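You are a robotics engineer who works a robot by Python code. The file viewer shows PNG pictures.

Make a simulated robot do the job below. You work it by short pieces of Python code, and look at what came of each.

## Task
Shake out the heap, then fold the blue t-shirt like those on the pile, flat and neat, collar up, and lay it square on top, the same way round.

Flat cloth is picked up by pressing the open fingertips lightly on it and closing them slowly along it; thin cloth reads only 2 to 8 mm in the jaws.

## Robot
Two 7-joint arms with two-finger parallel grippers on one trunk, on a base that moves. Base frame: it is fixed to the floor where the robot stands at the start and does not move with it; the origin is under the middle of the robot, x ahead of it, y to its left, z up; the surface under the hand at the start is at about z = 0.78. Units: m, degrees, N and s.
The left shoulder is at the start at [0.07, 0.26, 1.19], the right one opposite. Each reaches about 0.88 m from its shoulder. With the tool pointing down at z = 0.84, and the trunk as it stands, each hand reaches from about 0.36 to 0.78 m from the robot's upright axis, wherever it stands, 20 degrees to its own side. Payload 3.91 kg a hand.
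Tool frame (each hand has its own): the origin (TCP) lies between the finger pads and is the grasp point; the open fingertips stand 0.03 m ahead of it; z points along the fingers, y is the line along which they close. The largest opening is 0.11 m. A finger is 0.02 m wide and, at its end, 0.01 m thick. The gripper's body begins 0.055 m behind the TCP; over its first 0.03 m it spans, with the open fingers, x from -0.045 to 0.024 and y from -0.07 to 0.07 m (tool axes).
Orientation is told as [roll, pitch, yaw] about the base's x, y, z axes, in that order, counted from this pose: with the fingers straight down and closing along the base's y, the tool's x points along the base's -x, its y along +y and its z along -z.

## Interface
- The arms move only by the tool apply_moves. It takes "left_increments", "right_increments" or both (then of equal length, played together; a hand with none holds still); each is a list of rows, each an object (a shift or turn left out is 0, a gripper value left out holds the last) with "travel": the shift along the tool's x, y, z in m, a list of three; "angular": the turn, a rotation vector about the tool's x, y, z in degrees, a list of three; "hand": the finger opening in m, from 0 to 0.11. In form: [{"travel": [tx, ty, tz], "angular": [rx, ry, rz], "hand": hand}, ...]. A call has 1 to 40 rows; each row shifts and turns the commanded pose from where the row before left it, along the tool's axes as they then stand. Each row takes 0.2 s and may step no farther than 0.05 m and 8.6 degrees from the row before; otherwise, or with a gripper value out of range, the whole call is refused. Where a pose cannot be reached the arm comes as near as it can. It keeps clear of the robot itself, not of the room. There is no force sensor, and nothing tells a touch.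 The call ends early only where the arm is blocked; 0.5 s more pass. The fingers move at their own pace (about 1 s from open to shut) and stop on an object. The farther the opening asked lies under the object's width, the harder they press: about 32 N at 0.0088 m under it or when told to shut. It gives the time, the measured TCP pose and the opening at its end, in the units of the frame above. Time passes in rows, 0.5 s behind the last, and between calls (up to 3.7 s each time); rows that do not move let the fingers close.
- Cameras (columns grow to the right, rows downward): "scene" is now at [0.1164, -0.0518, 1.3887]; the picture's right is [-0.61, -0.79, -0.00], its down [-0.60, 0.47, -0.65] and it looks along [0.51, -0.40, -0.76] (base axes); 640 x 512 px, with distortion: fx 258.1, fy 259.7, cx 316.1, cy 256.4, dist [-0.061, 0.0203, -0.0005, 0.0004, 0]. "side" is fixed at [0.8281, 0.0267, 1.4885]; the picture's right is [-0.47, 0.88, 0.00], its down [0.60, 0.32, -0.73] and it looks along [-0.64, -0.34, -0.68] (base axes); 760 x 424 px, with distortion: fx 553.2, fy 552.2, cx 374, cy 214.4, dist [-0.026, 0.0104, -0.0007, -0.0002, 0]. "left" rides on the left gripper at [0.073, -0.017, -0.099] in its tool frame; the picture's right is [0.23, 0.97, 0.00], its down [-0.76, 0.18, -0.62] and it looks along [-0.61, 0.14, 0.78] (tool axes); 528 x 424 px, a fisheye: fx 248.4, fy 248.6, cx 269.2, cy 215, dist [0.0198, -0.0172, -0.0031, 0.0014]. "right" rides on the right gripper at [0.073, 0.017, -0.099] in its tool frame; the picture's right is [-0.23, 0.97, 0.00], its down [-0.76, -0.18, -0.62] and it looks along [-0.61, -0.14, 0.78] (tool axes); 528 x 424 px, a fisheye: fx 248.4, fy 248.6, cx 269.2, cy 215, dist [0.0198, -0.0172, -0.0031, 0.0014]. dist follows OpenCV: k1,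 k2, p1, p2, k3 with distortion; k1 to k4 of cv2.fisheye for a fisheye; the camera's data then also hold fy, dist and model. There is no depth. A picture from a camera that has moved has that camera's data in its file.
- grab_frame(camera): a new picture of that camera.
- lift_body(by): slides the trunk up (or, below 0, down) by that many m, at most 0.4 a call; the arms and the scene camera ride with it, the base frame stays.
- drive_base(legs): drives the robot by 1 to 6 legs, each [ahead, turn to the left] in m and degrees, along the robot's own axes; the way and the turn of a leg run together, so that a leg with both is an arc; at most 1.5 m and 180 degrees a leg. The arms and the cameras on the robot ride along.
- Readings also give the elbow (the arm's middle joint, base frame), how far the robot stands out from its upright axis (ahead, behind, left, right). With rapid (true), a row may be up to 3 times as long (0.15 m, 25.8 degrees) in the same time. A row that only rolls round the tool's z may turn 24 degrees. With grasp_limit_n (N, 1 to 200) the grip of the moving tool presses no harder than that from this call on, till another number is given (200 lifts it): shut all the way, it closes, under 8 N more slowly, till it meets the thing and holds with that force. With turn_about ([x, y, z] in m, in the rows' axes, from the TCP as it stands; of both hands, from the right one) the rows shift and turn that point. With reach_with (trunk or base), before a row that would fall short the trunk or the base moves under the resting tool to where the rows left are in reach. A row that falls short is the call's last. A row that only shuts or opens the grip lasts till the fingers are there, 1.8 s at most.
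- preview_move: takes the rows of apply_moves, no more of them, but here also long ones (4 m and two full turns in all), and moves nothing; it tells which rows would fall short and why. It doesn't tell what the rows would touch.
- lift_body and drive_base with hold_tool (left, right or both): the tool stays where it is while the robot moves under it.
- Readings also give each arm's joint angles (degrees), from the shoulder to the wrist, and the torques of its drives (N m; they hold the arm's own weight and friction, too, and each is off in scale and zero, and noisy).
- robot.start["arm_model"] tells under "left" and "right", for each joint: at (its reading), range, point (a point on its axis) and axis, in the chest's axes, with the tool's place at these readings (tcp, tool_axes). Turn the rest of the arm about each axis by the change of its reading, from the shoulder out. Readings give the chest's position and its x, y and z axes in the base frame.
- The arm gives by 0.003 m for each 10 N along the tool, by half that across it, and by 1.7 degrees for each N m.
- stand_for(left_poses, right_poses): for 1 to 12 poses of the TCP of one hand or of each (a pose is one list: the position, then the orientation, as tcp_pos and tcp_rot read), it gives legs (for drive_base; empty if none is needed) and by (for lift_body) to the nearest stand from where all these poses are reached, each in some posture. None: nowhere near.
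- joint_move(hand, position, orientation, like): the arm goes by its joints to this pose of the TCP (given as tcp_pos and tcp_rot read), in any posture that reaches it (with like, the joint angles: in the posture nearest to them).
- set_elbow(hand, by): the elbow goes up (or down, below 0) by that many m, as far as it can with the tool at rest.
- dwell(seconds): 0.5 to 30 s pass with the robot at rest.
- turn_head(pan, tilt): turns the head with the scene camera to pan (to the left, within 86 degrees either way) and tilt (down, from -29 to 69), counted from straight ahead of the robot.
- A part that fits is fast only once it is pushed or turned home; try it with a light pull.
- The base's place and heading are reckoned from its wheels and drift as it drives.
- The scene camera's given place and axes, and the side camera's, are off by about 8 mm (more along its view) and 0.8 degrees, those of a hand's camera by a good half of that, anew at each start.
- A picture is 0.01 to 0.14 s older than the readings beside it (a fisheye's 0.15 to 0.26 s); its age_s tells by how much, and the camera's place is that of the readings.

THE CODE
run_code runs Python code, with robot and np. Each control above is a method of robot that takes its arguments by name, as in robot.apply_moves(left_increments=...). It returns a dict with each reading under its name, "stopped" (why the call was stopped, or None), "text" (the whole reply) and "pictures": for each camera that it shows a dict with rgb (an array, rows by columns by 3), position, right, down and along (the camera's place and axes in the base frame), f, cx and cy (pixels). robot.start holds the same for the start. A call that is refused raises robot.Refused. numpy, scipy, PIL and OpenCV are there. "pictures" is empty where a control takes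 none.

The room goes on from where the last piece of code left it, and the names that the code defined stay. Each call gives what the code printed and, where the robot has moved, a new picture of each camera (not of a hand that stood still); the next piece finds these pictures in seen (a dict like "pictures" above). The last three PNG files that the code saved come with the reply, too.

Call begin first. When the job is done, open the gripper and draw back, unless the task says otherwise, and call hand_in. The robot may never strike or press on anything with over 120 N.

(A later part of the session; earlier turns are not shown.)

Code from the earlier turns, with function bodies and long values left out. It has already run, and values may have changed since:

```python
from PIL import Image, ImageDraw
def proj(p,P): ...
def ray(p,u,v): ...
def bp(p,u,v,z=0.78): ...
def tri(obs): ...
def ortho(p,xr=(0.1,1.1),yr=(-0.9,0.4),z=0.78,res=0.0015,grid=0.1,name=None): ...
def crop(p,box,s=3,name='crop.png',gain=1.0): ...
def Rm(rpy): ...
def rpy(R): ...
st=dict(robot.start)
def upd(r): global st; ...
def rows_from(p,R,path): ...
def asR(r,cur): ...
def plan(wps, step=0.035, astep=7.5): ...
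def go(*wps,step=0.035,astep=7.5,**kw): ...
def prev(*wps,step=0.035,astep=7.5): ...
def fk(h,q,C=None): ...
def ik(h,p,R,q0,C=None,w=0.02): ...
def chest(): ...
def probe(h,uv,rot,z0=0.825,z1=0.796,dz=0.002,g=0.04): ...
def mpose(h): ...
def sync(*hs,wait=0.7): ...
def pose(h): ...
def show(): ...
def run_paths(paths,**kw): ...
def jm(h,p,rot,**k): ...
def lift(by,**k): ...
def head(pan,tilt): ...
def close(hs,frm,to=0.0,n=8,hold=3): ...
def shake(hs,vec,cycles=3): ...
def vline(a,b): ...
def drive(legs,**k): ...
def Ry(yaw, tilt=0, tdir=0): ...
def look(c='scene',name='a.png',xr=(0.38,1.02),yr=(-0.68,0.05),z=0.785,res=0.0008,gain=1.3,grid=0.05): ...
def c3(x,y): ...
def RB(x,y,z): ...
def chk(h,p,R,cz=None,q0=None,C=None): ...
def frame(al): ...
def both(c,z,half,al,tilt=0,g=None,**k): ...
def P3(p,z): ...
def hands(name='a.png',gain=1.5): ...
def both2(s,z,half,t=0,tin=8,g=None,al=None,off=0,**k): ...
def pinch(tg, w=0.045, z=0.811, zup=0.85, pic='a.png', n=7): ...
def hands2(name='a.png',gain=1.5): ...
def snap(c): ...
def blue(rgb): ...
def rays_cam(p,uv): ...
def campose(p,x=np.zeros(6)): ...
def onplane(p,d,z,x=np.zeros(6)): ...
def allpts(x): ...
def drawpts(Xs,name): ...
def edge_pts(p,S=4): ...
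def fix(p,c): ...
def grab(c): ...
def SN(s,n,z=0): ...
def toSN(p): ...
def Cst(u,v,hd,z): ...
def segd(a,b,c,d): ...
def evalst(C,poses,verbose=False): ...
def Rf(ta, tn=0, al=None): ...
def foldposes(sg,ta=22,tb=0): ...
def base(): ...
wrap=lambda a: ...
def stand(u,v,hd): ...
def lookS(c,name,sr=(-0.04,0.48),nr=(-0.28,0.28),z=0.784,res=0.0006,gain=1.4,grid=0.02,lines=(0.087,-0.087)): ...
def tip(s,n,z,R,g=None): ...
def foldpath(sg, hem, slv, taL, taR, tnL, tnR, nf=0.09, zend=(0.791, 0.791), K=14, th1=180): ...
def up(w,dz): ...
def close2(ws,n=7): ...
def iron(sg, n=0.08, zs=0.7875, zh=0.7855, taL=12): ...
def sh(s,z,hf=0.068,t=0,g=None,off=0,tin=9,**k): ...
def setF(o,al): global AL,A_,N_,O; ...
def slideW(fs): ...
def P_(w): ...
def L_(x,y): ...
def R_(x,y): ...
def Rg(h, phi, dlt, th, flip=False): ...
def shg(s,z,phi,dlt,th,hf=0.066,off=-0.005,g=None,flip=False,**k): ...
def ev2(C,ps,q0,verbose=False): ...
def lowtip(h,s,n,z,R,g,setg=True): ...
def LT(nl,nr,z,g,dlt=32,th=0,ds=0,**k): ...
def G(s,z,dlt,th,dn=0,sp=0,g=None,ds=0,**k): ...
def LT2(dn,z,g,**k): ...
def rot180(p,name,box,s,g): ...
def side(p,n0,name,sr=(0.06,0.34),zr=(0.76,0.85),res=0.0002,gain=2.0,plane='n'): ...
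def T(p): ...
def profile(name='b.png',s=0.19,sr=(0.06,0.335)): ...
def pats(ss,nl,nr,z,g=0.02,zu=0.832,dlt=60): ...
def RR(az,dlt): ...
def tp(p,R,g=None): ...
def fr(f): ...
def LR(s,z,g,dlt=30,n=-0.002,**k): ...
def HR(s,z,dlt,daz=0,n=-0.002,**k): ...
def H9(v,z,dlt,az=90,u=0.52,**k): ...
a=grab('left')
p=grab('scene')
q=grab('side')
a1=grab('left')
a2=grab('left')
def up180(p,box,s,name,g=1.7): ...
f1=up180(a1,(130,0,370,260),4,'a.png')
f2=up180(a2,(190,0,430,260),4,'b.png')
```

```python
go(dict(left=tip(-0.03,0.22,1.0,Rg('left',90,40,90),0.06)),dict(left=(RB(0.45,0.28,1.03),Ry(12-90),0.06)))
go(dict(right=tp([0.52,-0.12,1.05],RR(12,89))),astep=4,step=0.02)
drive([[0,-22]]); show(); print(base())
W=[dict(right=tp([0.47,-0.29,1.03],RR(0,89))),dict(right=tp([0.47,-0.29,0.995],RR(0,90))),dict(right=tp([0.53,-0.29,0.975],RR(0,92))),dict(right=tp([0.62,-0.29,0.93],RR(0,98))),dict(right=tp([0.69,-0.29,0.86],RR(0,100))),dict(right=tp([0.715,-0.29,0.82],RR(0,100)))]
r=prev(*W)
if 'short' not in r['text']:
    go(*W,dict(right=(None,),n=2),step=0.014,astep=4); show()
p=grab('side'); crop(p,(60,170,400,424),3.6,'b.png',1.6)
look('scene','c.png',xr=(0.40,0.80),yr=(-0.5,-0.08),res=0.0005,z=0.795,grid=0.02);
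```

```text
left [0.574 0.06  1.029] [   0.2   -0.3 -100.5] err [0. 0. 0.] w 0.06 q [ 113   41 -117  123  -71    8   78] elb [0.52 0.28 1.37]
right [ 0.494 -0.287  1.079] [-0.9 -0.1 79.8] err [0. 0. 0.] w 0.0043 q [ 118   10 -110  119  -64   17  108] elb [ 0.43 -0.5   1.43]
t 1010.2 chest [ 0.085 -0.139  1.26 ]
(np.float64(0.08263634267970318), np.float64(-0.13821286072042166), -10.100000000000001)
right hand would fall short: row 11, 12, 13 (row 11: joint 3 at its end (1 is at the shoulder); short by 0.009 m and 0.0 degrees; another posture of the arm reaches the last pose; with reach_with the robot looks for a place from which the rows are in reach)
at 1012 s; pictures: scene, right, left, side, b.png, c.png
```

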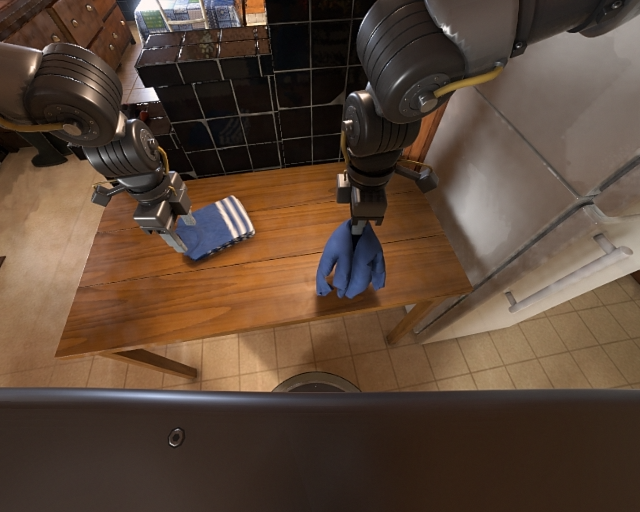

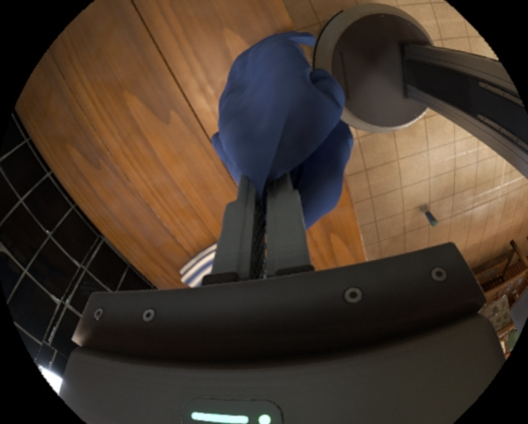

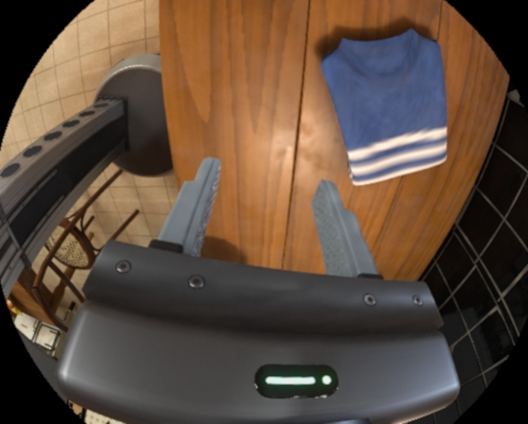

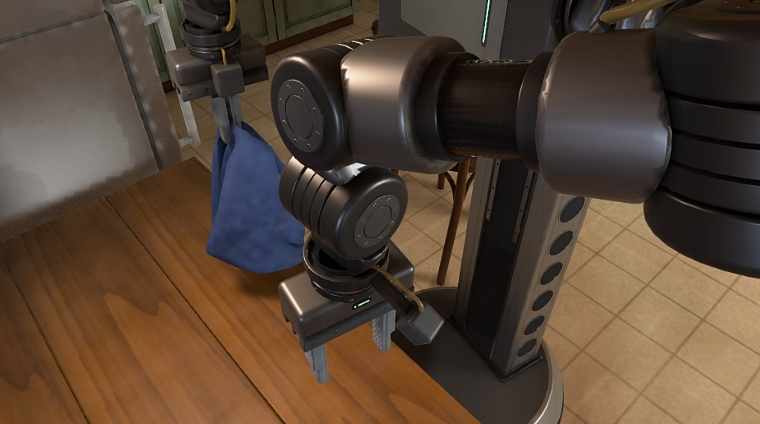

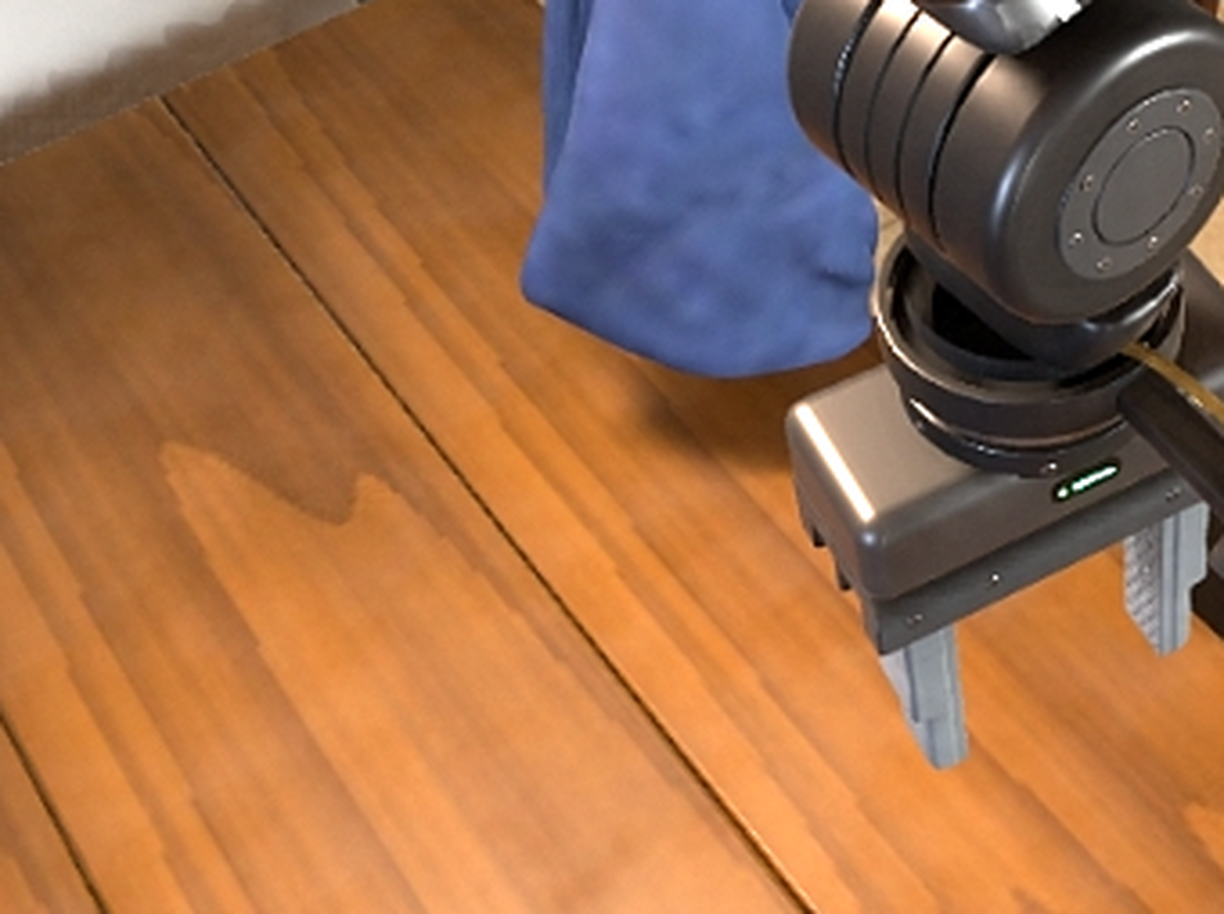

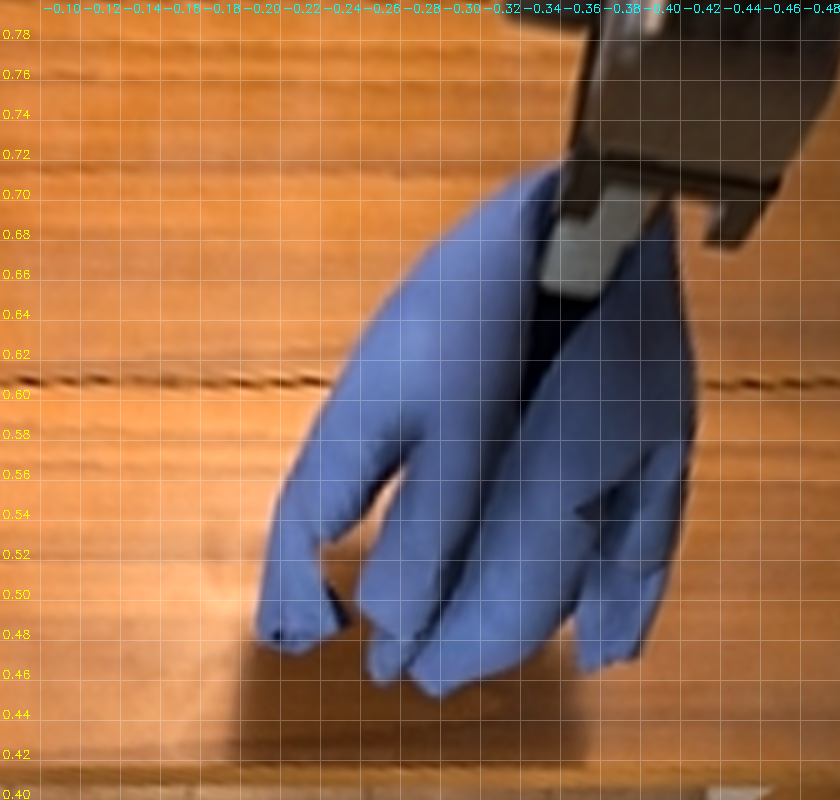

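```python
W=[dict(right=tp([0.49,-0.29,1.03],RR(0,89))),dict(right=tp([0.495,-0.29,0.985],RR(0,90))),dict(right=tp([0.55,-0.29,0.965],RR(0,92))),dict(right=tp([0.63,-0.29,0.92],RR(0,92))),dict(right=tp([0.69,-0.29,0.86],RR(0,88))),dict(right=tp([0.715,-0.29,0.815],RR(0,84)))]
r=prev(*W)
if 'short' in r['text']:
    drive([[0.04,0]],hold_tool='right'); r=prev(*W)
if 'short' not in r['text']:
    go(*W,dict(right=(None,),n=2),step=0.014,astep=4); show()
look('scene','c.png',xr=(0.40,0.80),yr=(-0.5,-0.08),res=0.0005,z=0.795,grid=0.02);
```

```text
every row is in reach
left [0.574 0.06  1.029] [   0.2   -0.3 -100.5] err [0.1 0.1 0. ] w 0.06 q [ 112   41 -117  123  -71    7   78] elb [0.52 0.28 1.37]
right [ 0.712 -0.29   0.846] [-6.3 -0.2 90. ] err [ 0.4 -0.5  1.6] w 0.0043 q [  83   -9 -126   42  -56   15   50] elb [ 0.48 -0.39  1.2 ]
t 1019.4 chest [ 0.084 -0.139  1.266]
at 1019 s; pictures: scene, right, side, c.png
```

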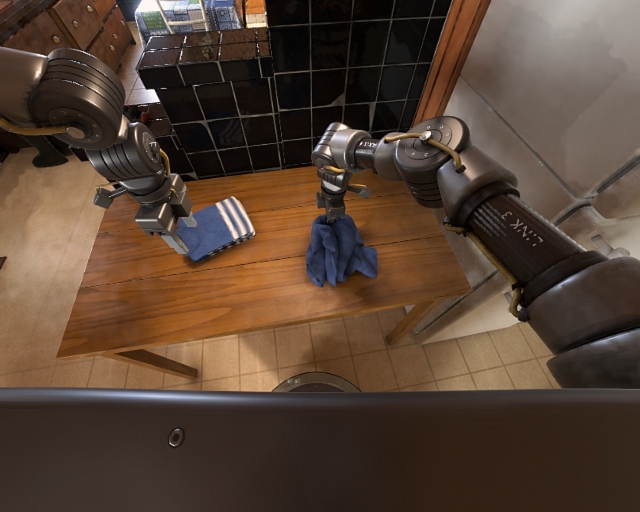

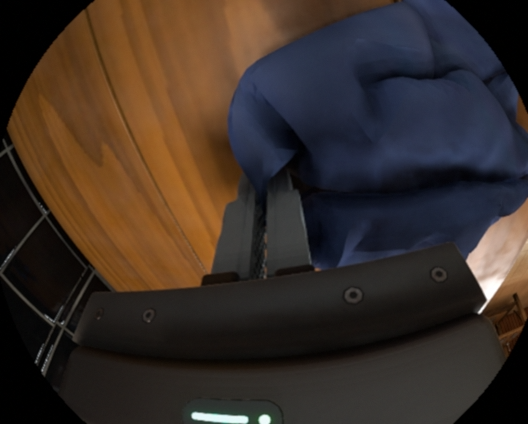

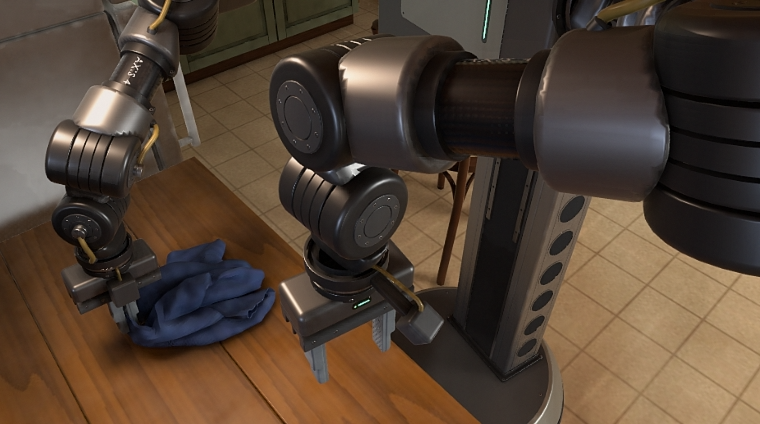

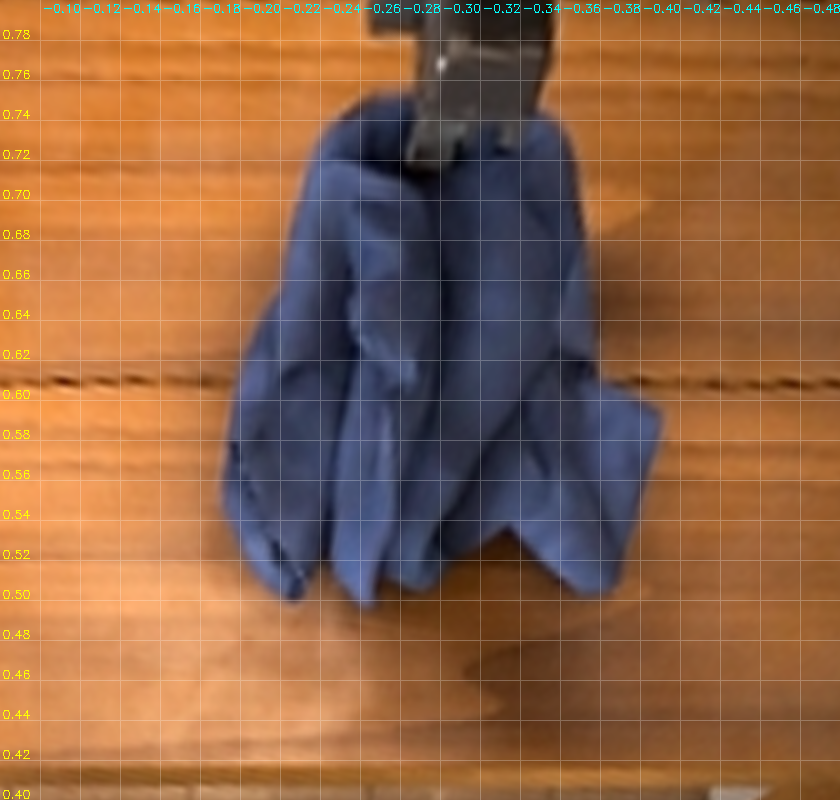

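```python
go(dict(right=(None,None,0.03),n=4),dict(right=tp([0.715,-0.29,0.88],RR(0,84))),step=0.02)
lift(-0.06,hold_tool='both')
go(dict(right=([0.56,-0.37,0.93],Ry(90),0.11),left=([0.54,-0.13,0.93],Ry(-90),0.11)),dict(left=(None,),n=3)); show()
a=grab('left'); crop(a,(130,0,470,260),3.6,'a.png',2.0)
b=grab('right'); crop(b,(60,0,400,260),3.6,'b.png',2.2)
p=grab('scene'); crop(p,(280,190,400,300),9,'c.png',1.8)
```

```text
left [ 0.537 -0.129  0.931] [ -0.1  -0.1 -90. ] err [-2.8  0.6  1.5] w 0.1099 q [ 105   11 -114  114  -65    6  111] elb [0.57 0.09 1.29]
right [ 0.559 -0.373  0.931] [ 0.1  0.1 89.8] err [-1.  -3.   1.4] w 0.11 q [ 103   19 -113  104  -69    7   73] elb [ 0.45 -0.57  1.28]
t 1026.7 chest [ 0.085 -0.139  1.206]
at 1027 s; pictures: scene, right, left, side, a.png, b.png, c.png
```

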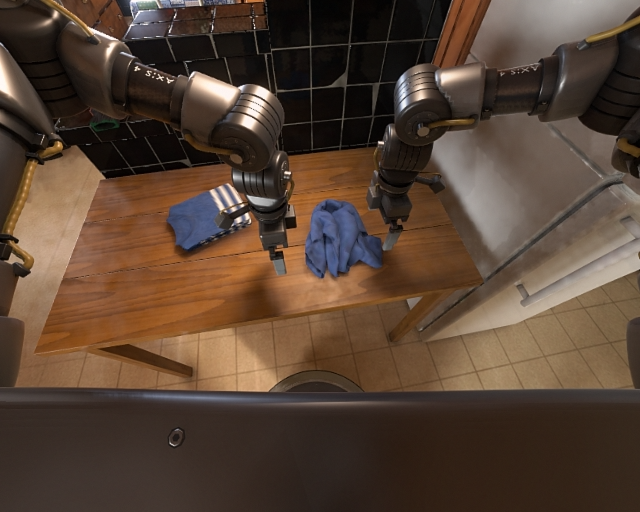

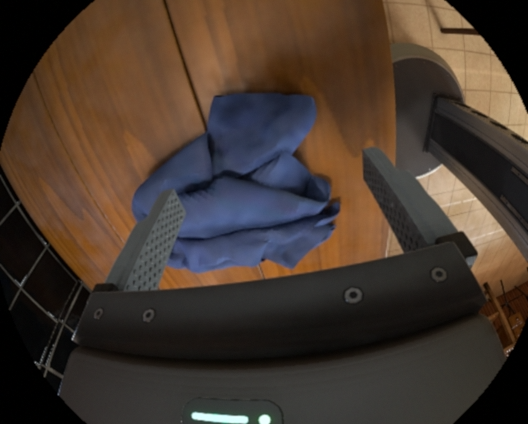

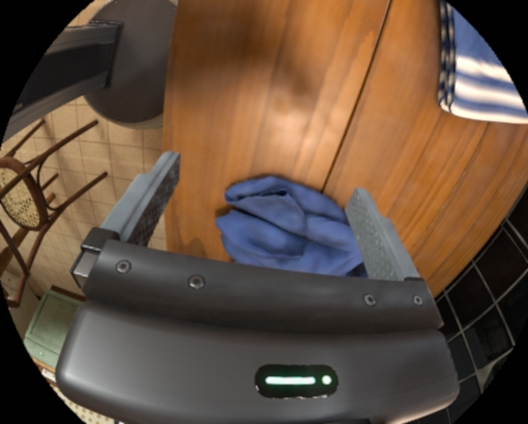

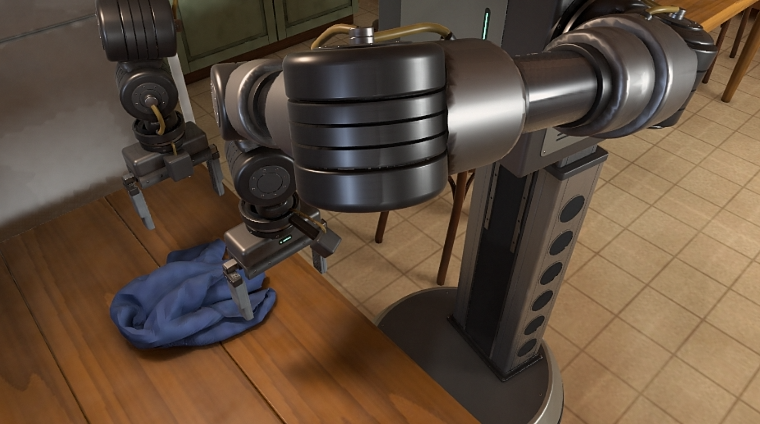

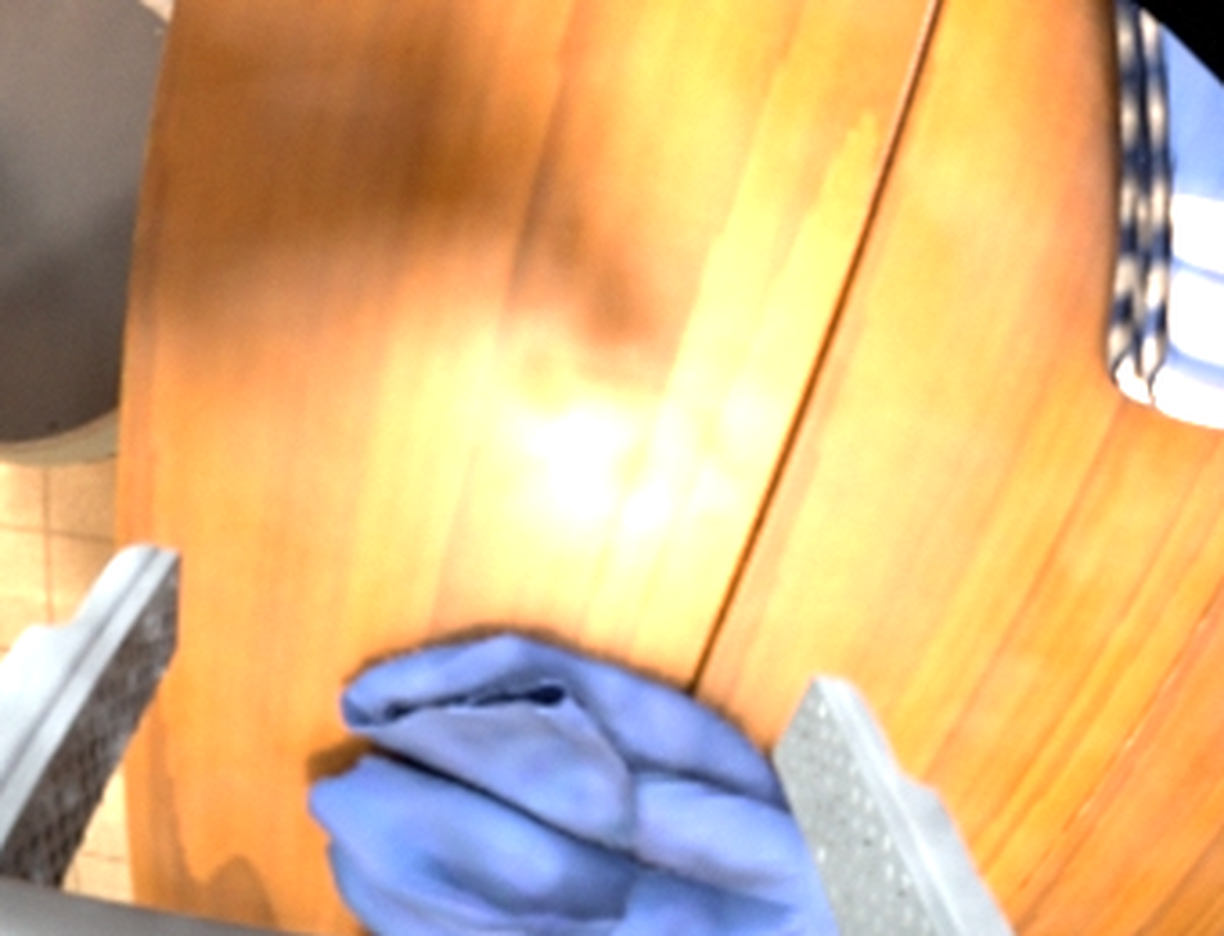

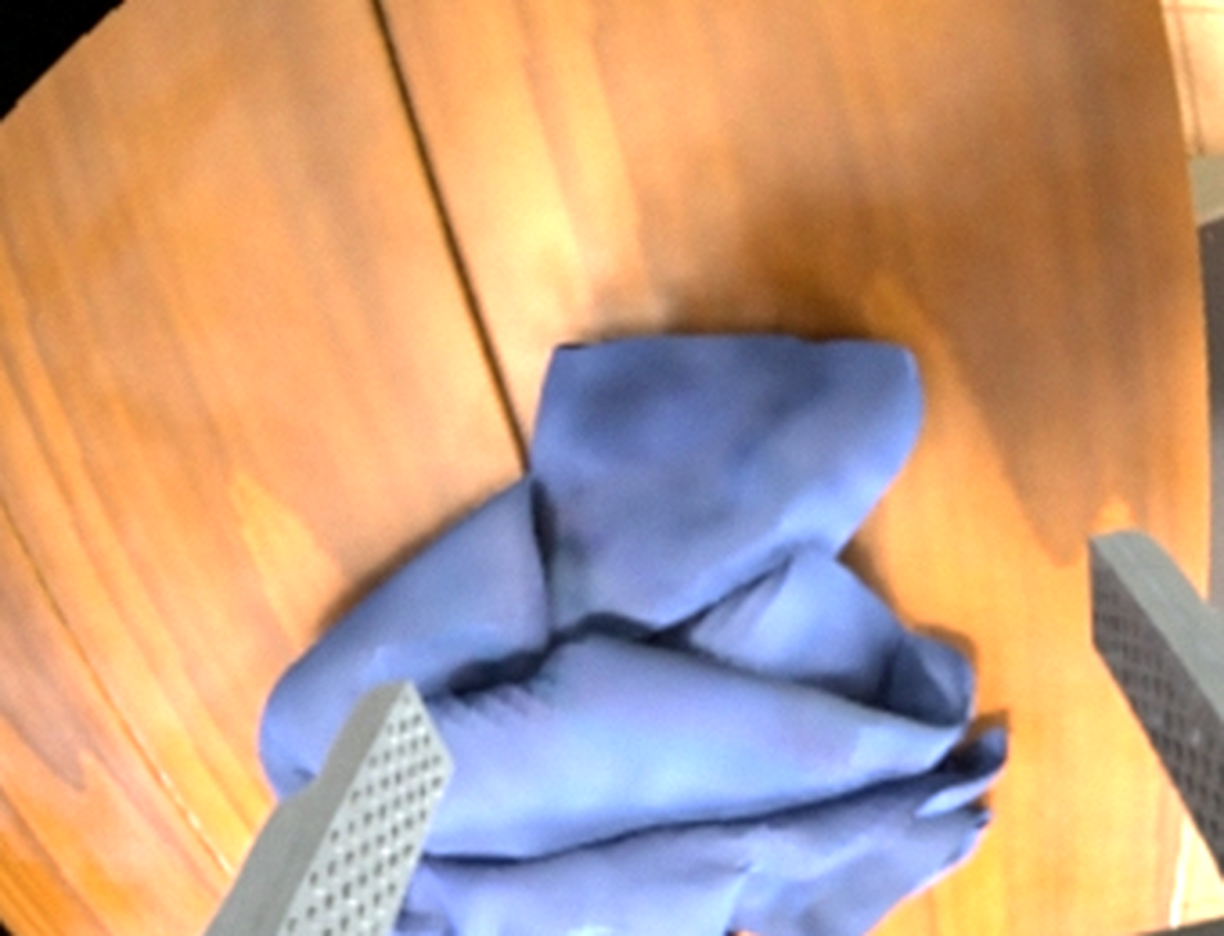

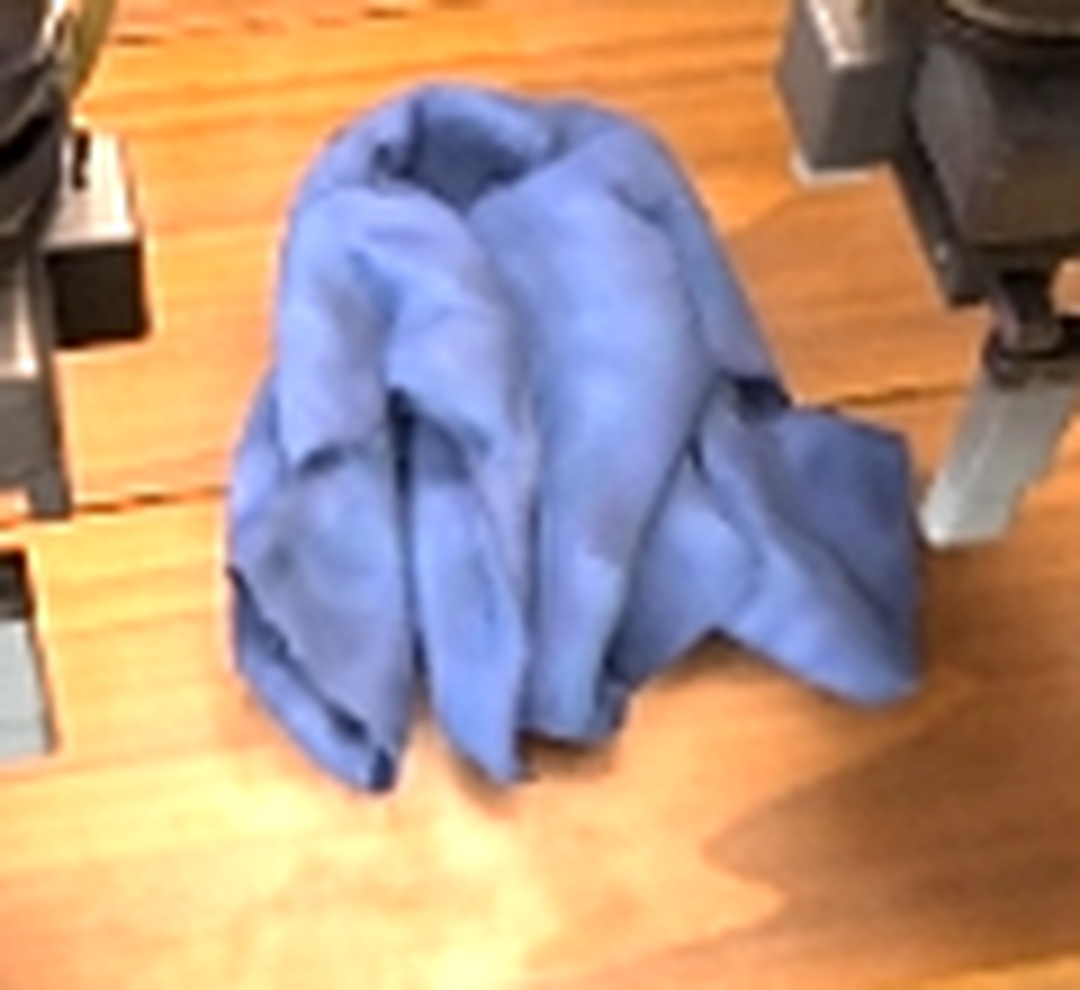

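```python
go(dict(right=([0.56,-0.45,0.95],Ry(90)),left=([0.515,-0.265,0.885],Ry(-50),0.11)),dict(left=(None,),n=3)); show()
a1=grab('left'); crop(a1,(140,20,440,270),4,'a.png',1.7)
go(dict(left=([0.50,-0.10,0.93],Ry(-80))),dict(right=([0.505,-0.29,0.885],Ry(55),0.11)),dict(left=(None,),n=3)); show()
b1=grab('right'); crop(b1,(90,20,390,270),4,'b.png',2.0)
```

```text
left [ 0.512 -0.262  0.884] [  0.2   0.2 -50.1] err [-2.5  2.7 -0.9] w 0.1099 q [  96   -9 -111   92  -68    5  151] elb [ 0.54 -0.04  1.24]
right [ 0.556 -0.451  0.95 ] [ 0.1  0.1 89.8] err [-3.6 -0.9  0.1] w 0.11 q [ 105   29 -114  104  -71    9   64] elb [ 0.41 -0.62  1.29]
t 1029.0 chest [ 0.085 -0.139  1.209]
left [ 0.496 -0.101  0.932] [  0.   0. -80.] err [-3.6 -1.   2.5] w 0.1099 q [ 104   14 -112  124  -67    1  128] elb [0.57 0.1  1.29]
right [ 0.506 -0.291  0.884] [ 0.1  0.3 55. ] err [ 0.8 -0.8 -0.7] w 0.11 q [  94   10 -109  109  -71   -2  123] elb [ 0.47 -0.51  1.23]
t 1032.0 chest [ 0.085 -0.139  1.214]
at 1032 s; pictures: scene, right, left, side, a.png, b.png
```

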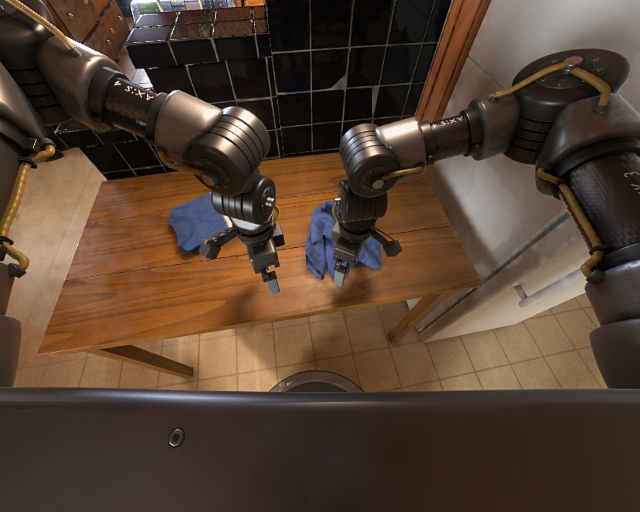

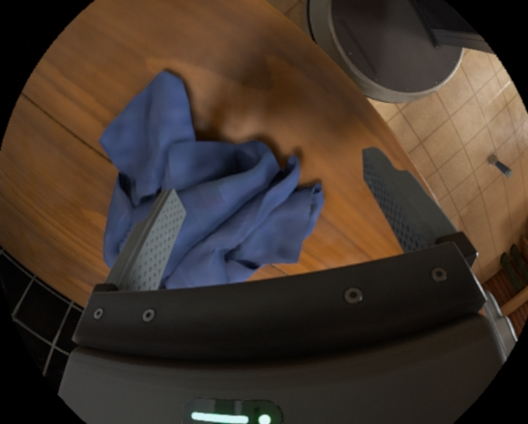

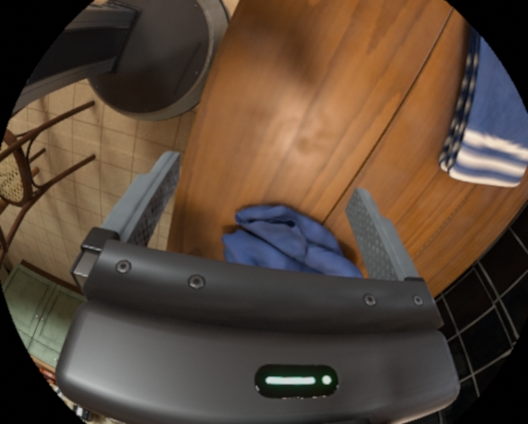

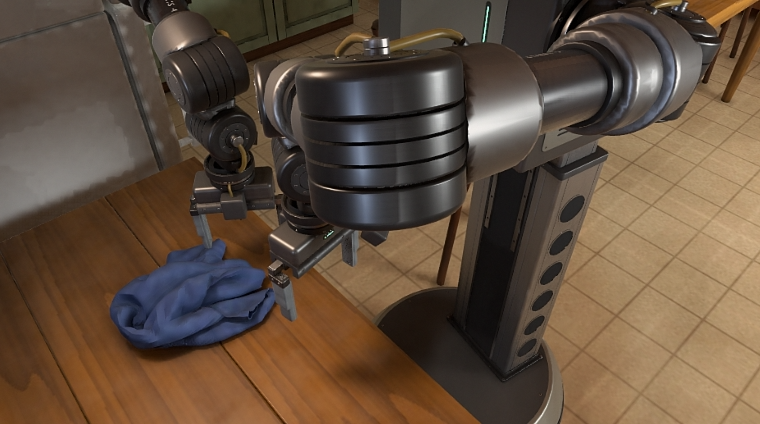

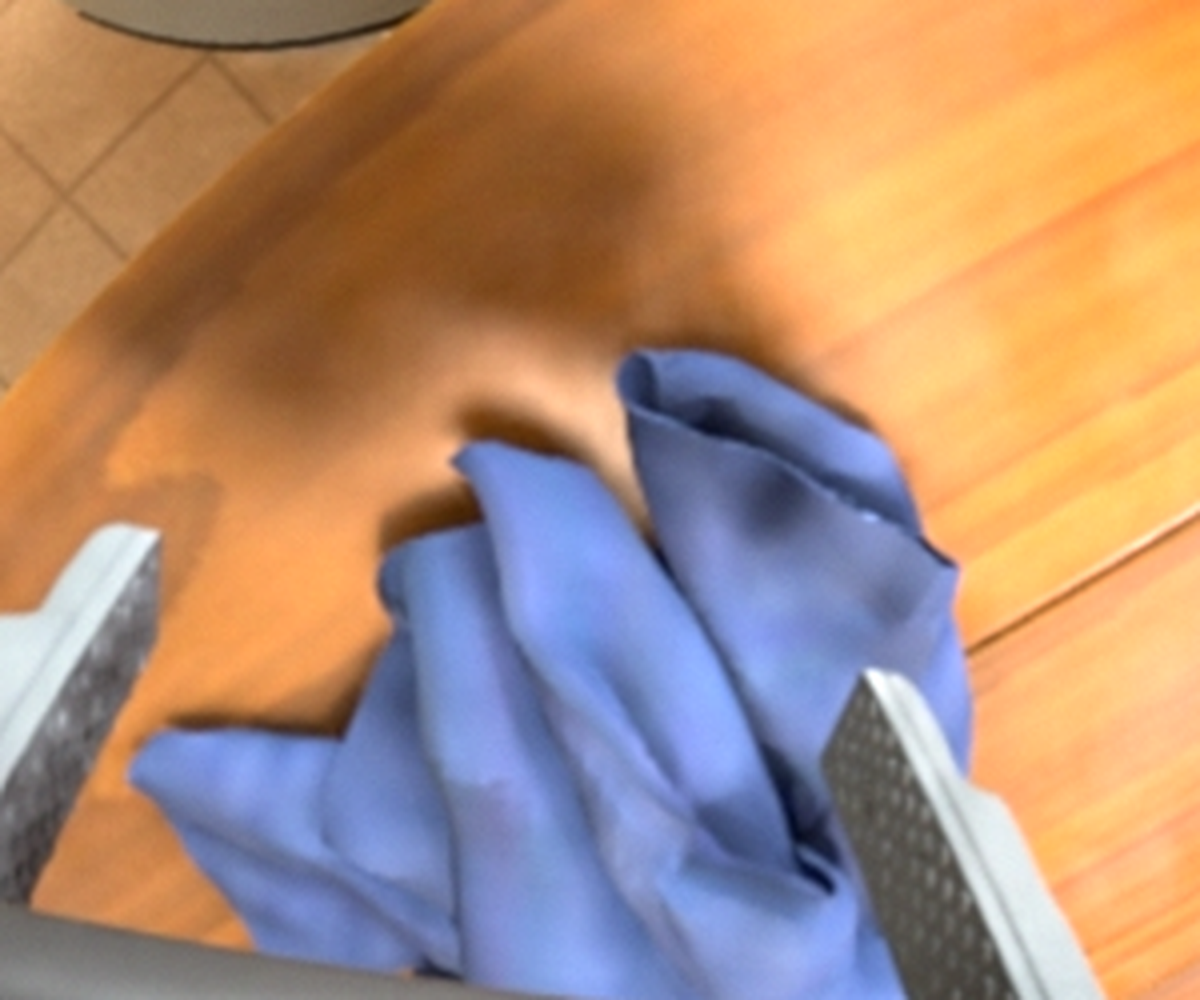

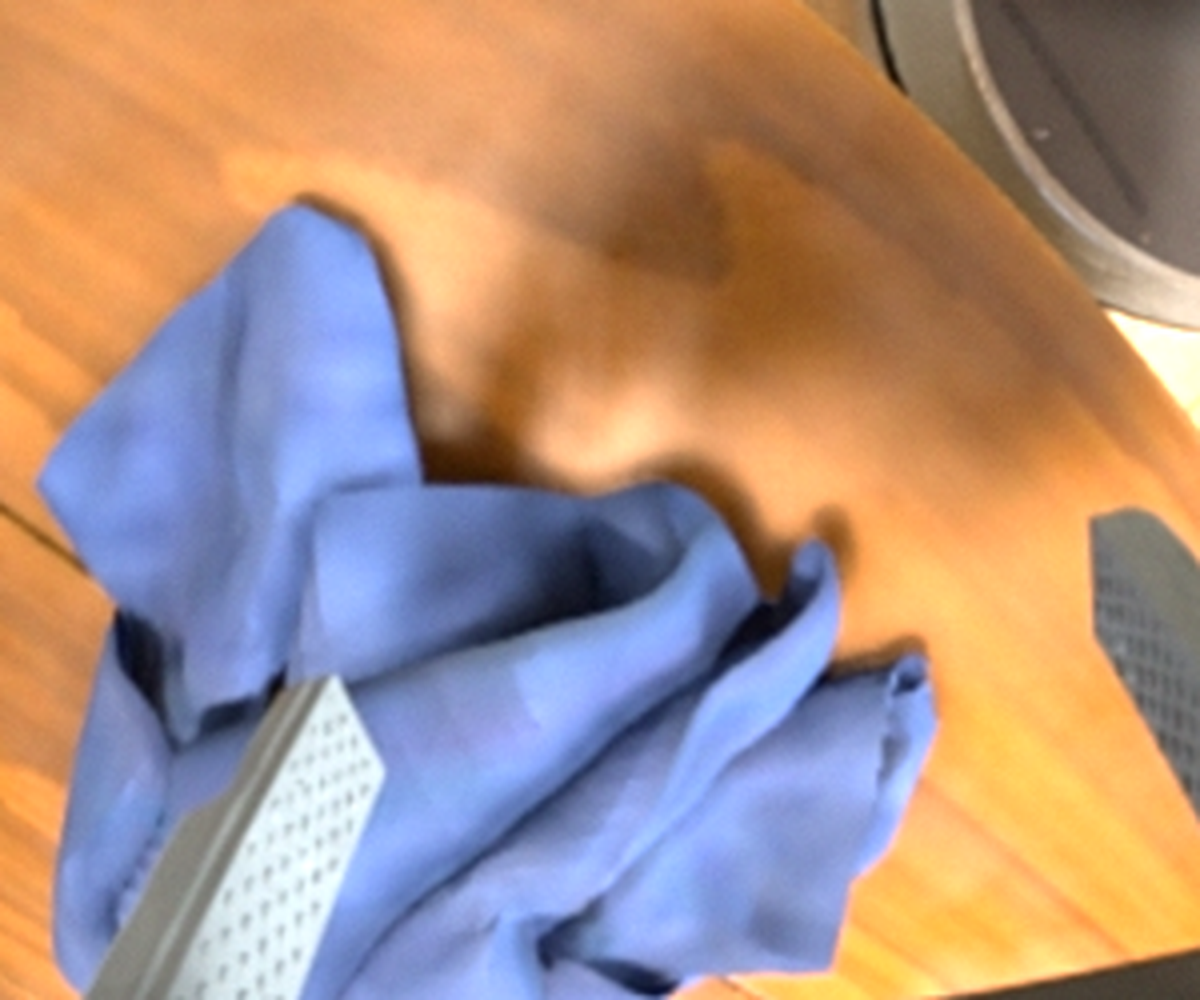

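```python
LA=lambda x,y:(a1,140+x/4,20+y/4); RBm=lambda x,y:(b1,90+x/4,20+y/4)
for nm,u,v in [('left tip',(456,460),(818,543)),('mid fold',(405,548),(748,585)),('right corner?',(325,835),(320,508)),('L cuff',(628,360),(915,660)),('R cuff',(132,772),(298,203)),('seam kink',(665,880),(510,918))]:
    P,e=tri([LA(*u),RBm(*v)]); print(nm,np.round(P,3),np.round(e,1).tolist())
look(a1,'a.png',xr=(0.46,0.68),yr=(-0.40,-0.16),res=0.0003,z=0.805,gain=1.7,grid=0.02); look(b1,'b.png',xr=(0.46,0.68),yr=(-0.42,-0.18),res=0.0003,z=0.805,gain=2.0,grid=0.02);
```

```text
left tip [ 0.5   -0.269  0.791] [[0.1, 0.1], [0.1, -0.1]]
mid fold [ 0.504 -0.282  0.815] [[2.3, 3.4], [3.0, -3.3]]
right corner? [ 0.55  -0.35   0.807] [[0.2, 0.4], [0.4, -0.5]]
L cuff [ 0.507 -0.229  0.782] [[0.6, 0.8], [0.6, -0.7]]
R cuff [ 0.511 -0.39   0.788] [[-0.3, -0.4], [-0.4, 0.5]]
seam kink [ 0.58  -0.278  0.842] [[-0.2, -0.5], [-0.3, 0.5]]
at 1032 s; pictures: a.png, b.png
```

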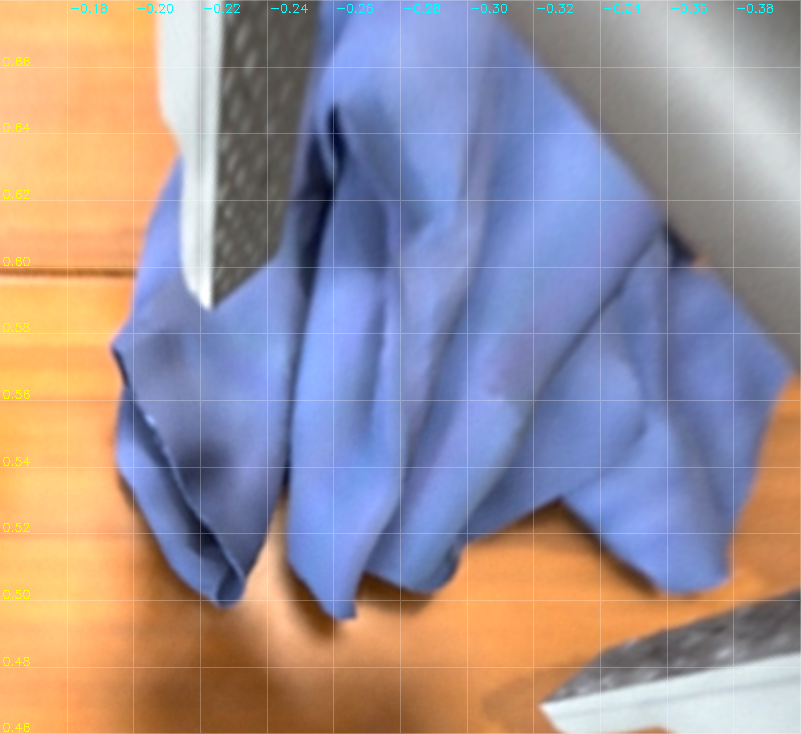

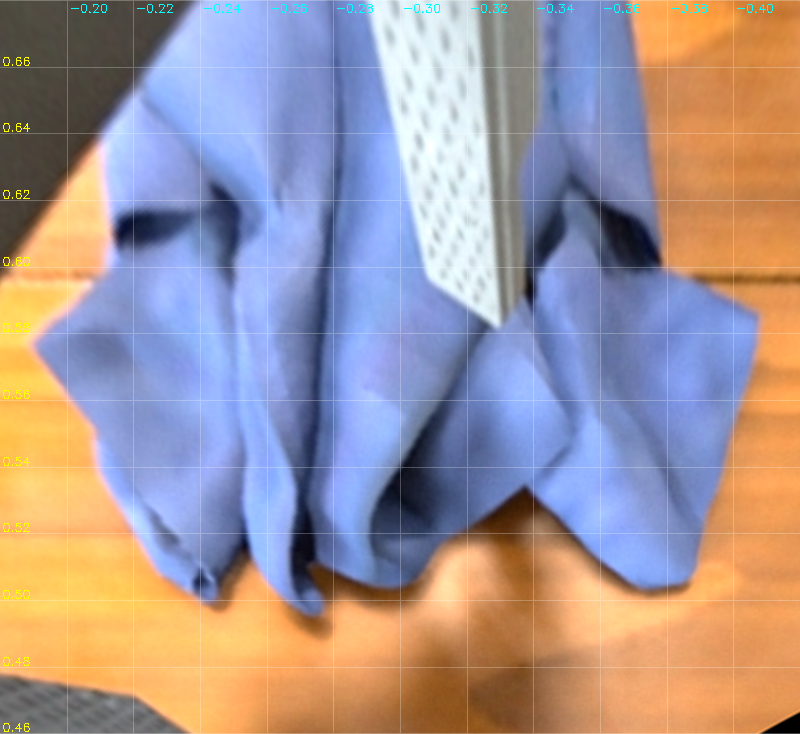

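```python
gr=np.array([0.543,-0.337])
go(dict(right=(P3(gr,0.875),Ry(125),0.04)),dict(right=(None,),n=3))
go(dict(right=(P3(gr,0.822),),step=0.01),dict(right=(None,),n=1)); show()
b=grab('right'); crop(b,(130,60,400,280),4,'a.png',2.0)
close('right',0.04,n=7,hold=2); print(st['right_grip_width'])
go(dict(right=(P3(gr+[0,-0.01],0.87),),step=0.012),dict(right=(P3(gr+[0.0,-0.07],0.93),Ry(100)),step=0.015),dict(right=(None,),n=2)); show()
p=grab('scene'); crop(p,(280,180,420,300),8,'b.png',1.8)
q=grab('side'); crop(q,(80,170,320,380),4.5,'c.png',1.8)
```

```text
left [ 0.496 -0.101  0.933] [  0.   0. -80.] err [-3.6 -1.3  2.6] w 0.1099 q [ 105   14 -112  125  -67    2  129] elb [0.57 0.1  1.29]
right [ 0.543 -0.338  0.823] [  0.   -0.2 124.8] err [-0.3 -1.2  0.7] w 0.0396 q [  93   13 -121  100  -60   -2   41] elb [ 0.47 -0.53  1.21]
t 1036.3 chest [ 0.084 -0.139  1.202]
0.0025
left [ 0.497 -0.101  0.932] [  0.   0. -80.] err [-3.4 -1.   2.5] w 0.1099 q [ 105   14 -112  125  -67    2  129] elb [0.57 0.11 1.29]
right [ 0.545 -0.408  0.931] [ 0.3  0.3 99.9] err [ 1.6 -0.6  1.5] w 0.0023 q [ 105   24 -115  108  -68    7   62] elb [ 0.43 -0.59  1.28]
t 1042.6 chest [ 0.086 -0.139  1.203]
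at 1043 s; pictures: scene, right, side, a.png, b.png, c.png
```

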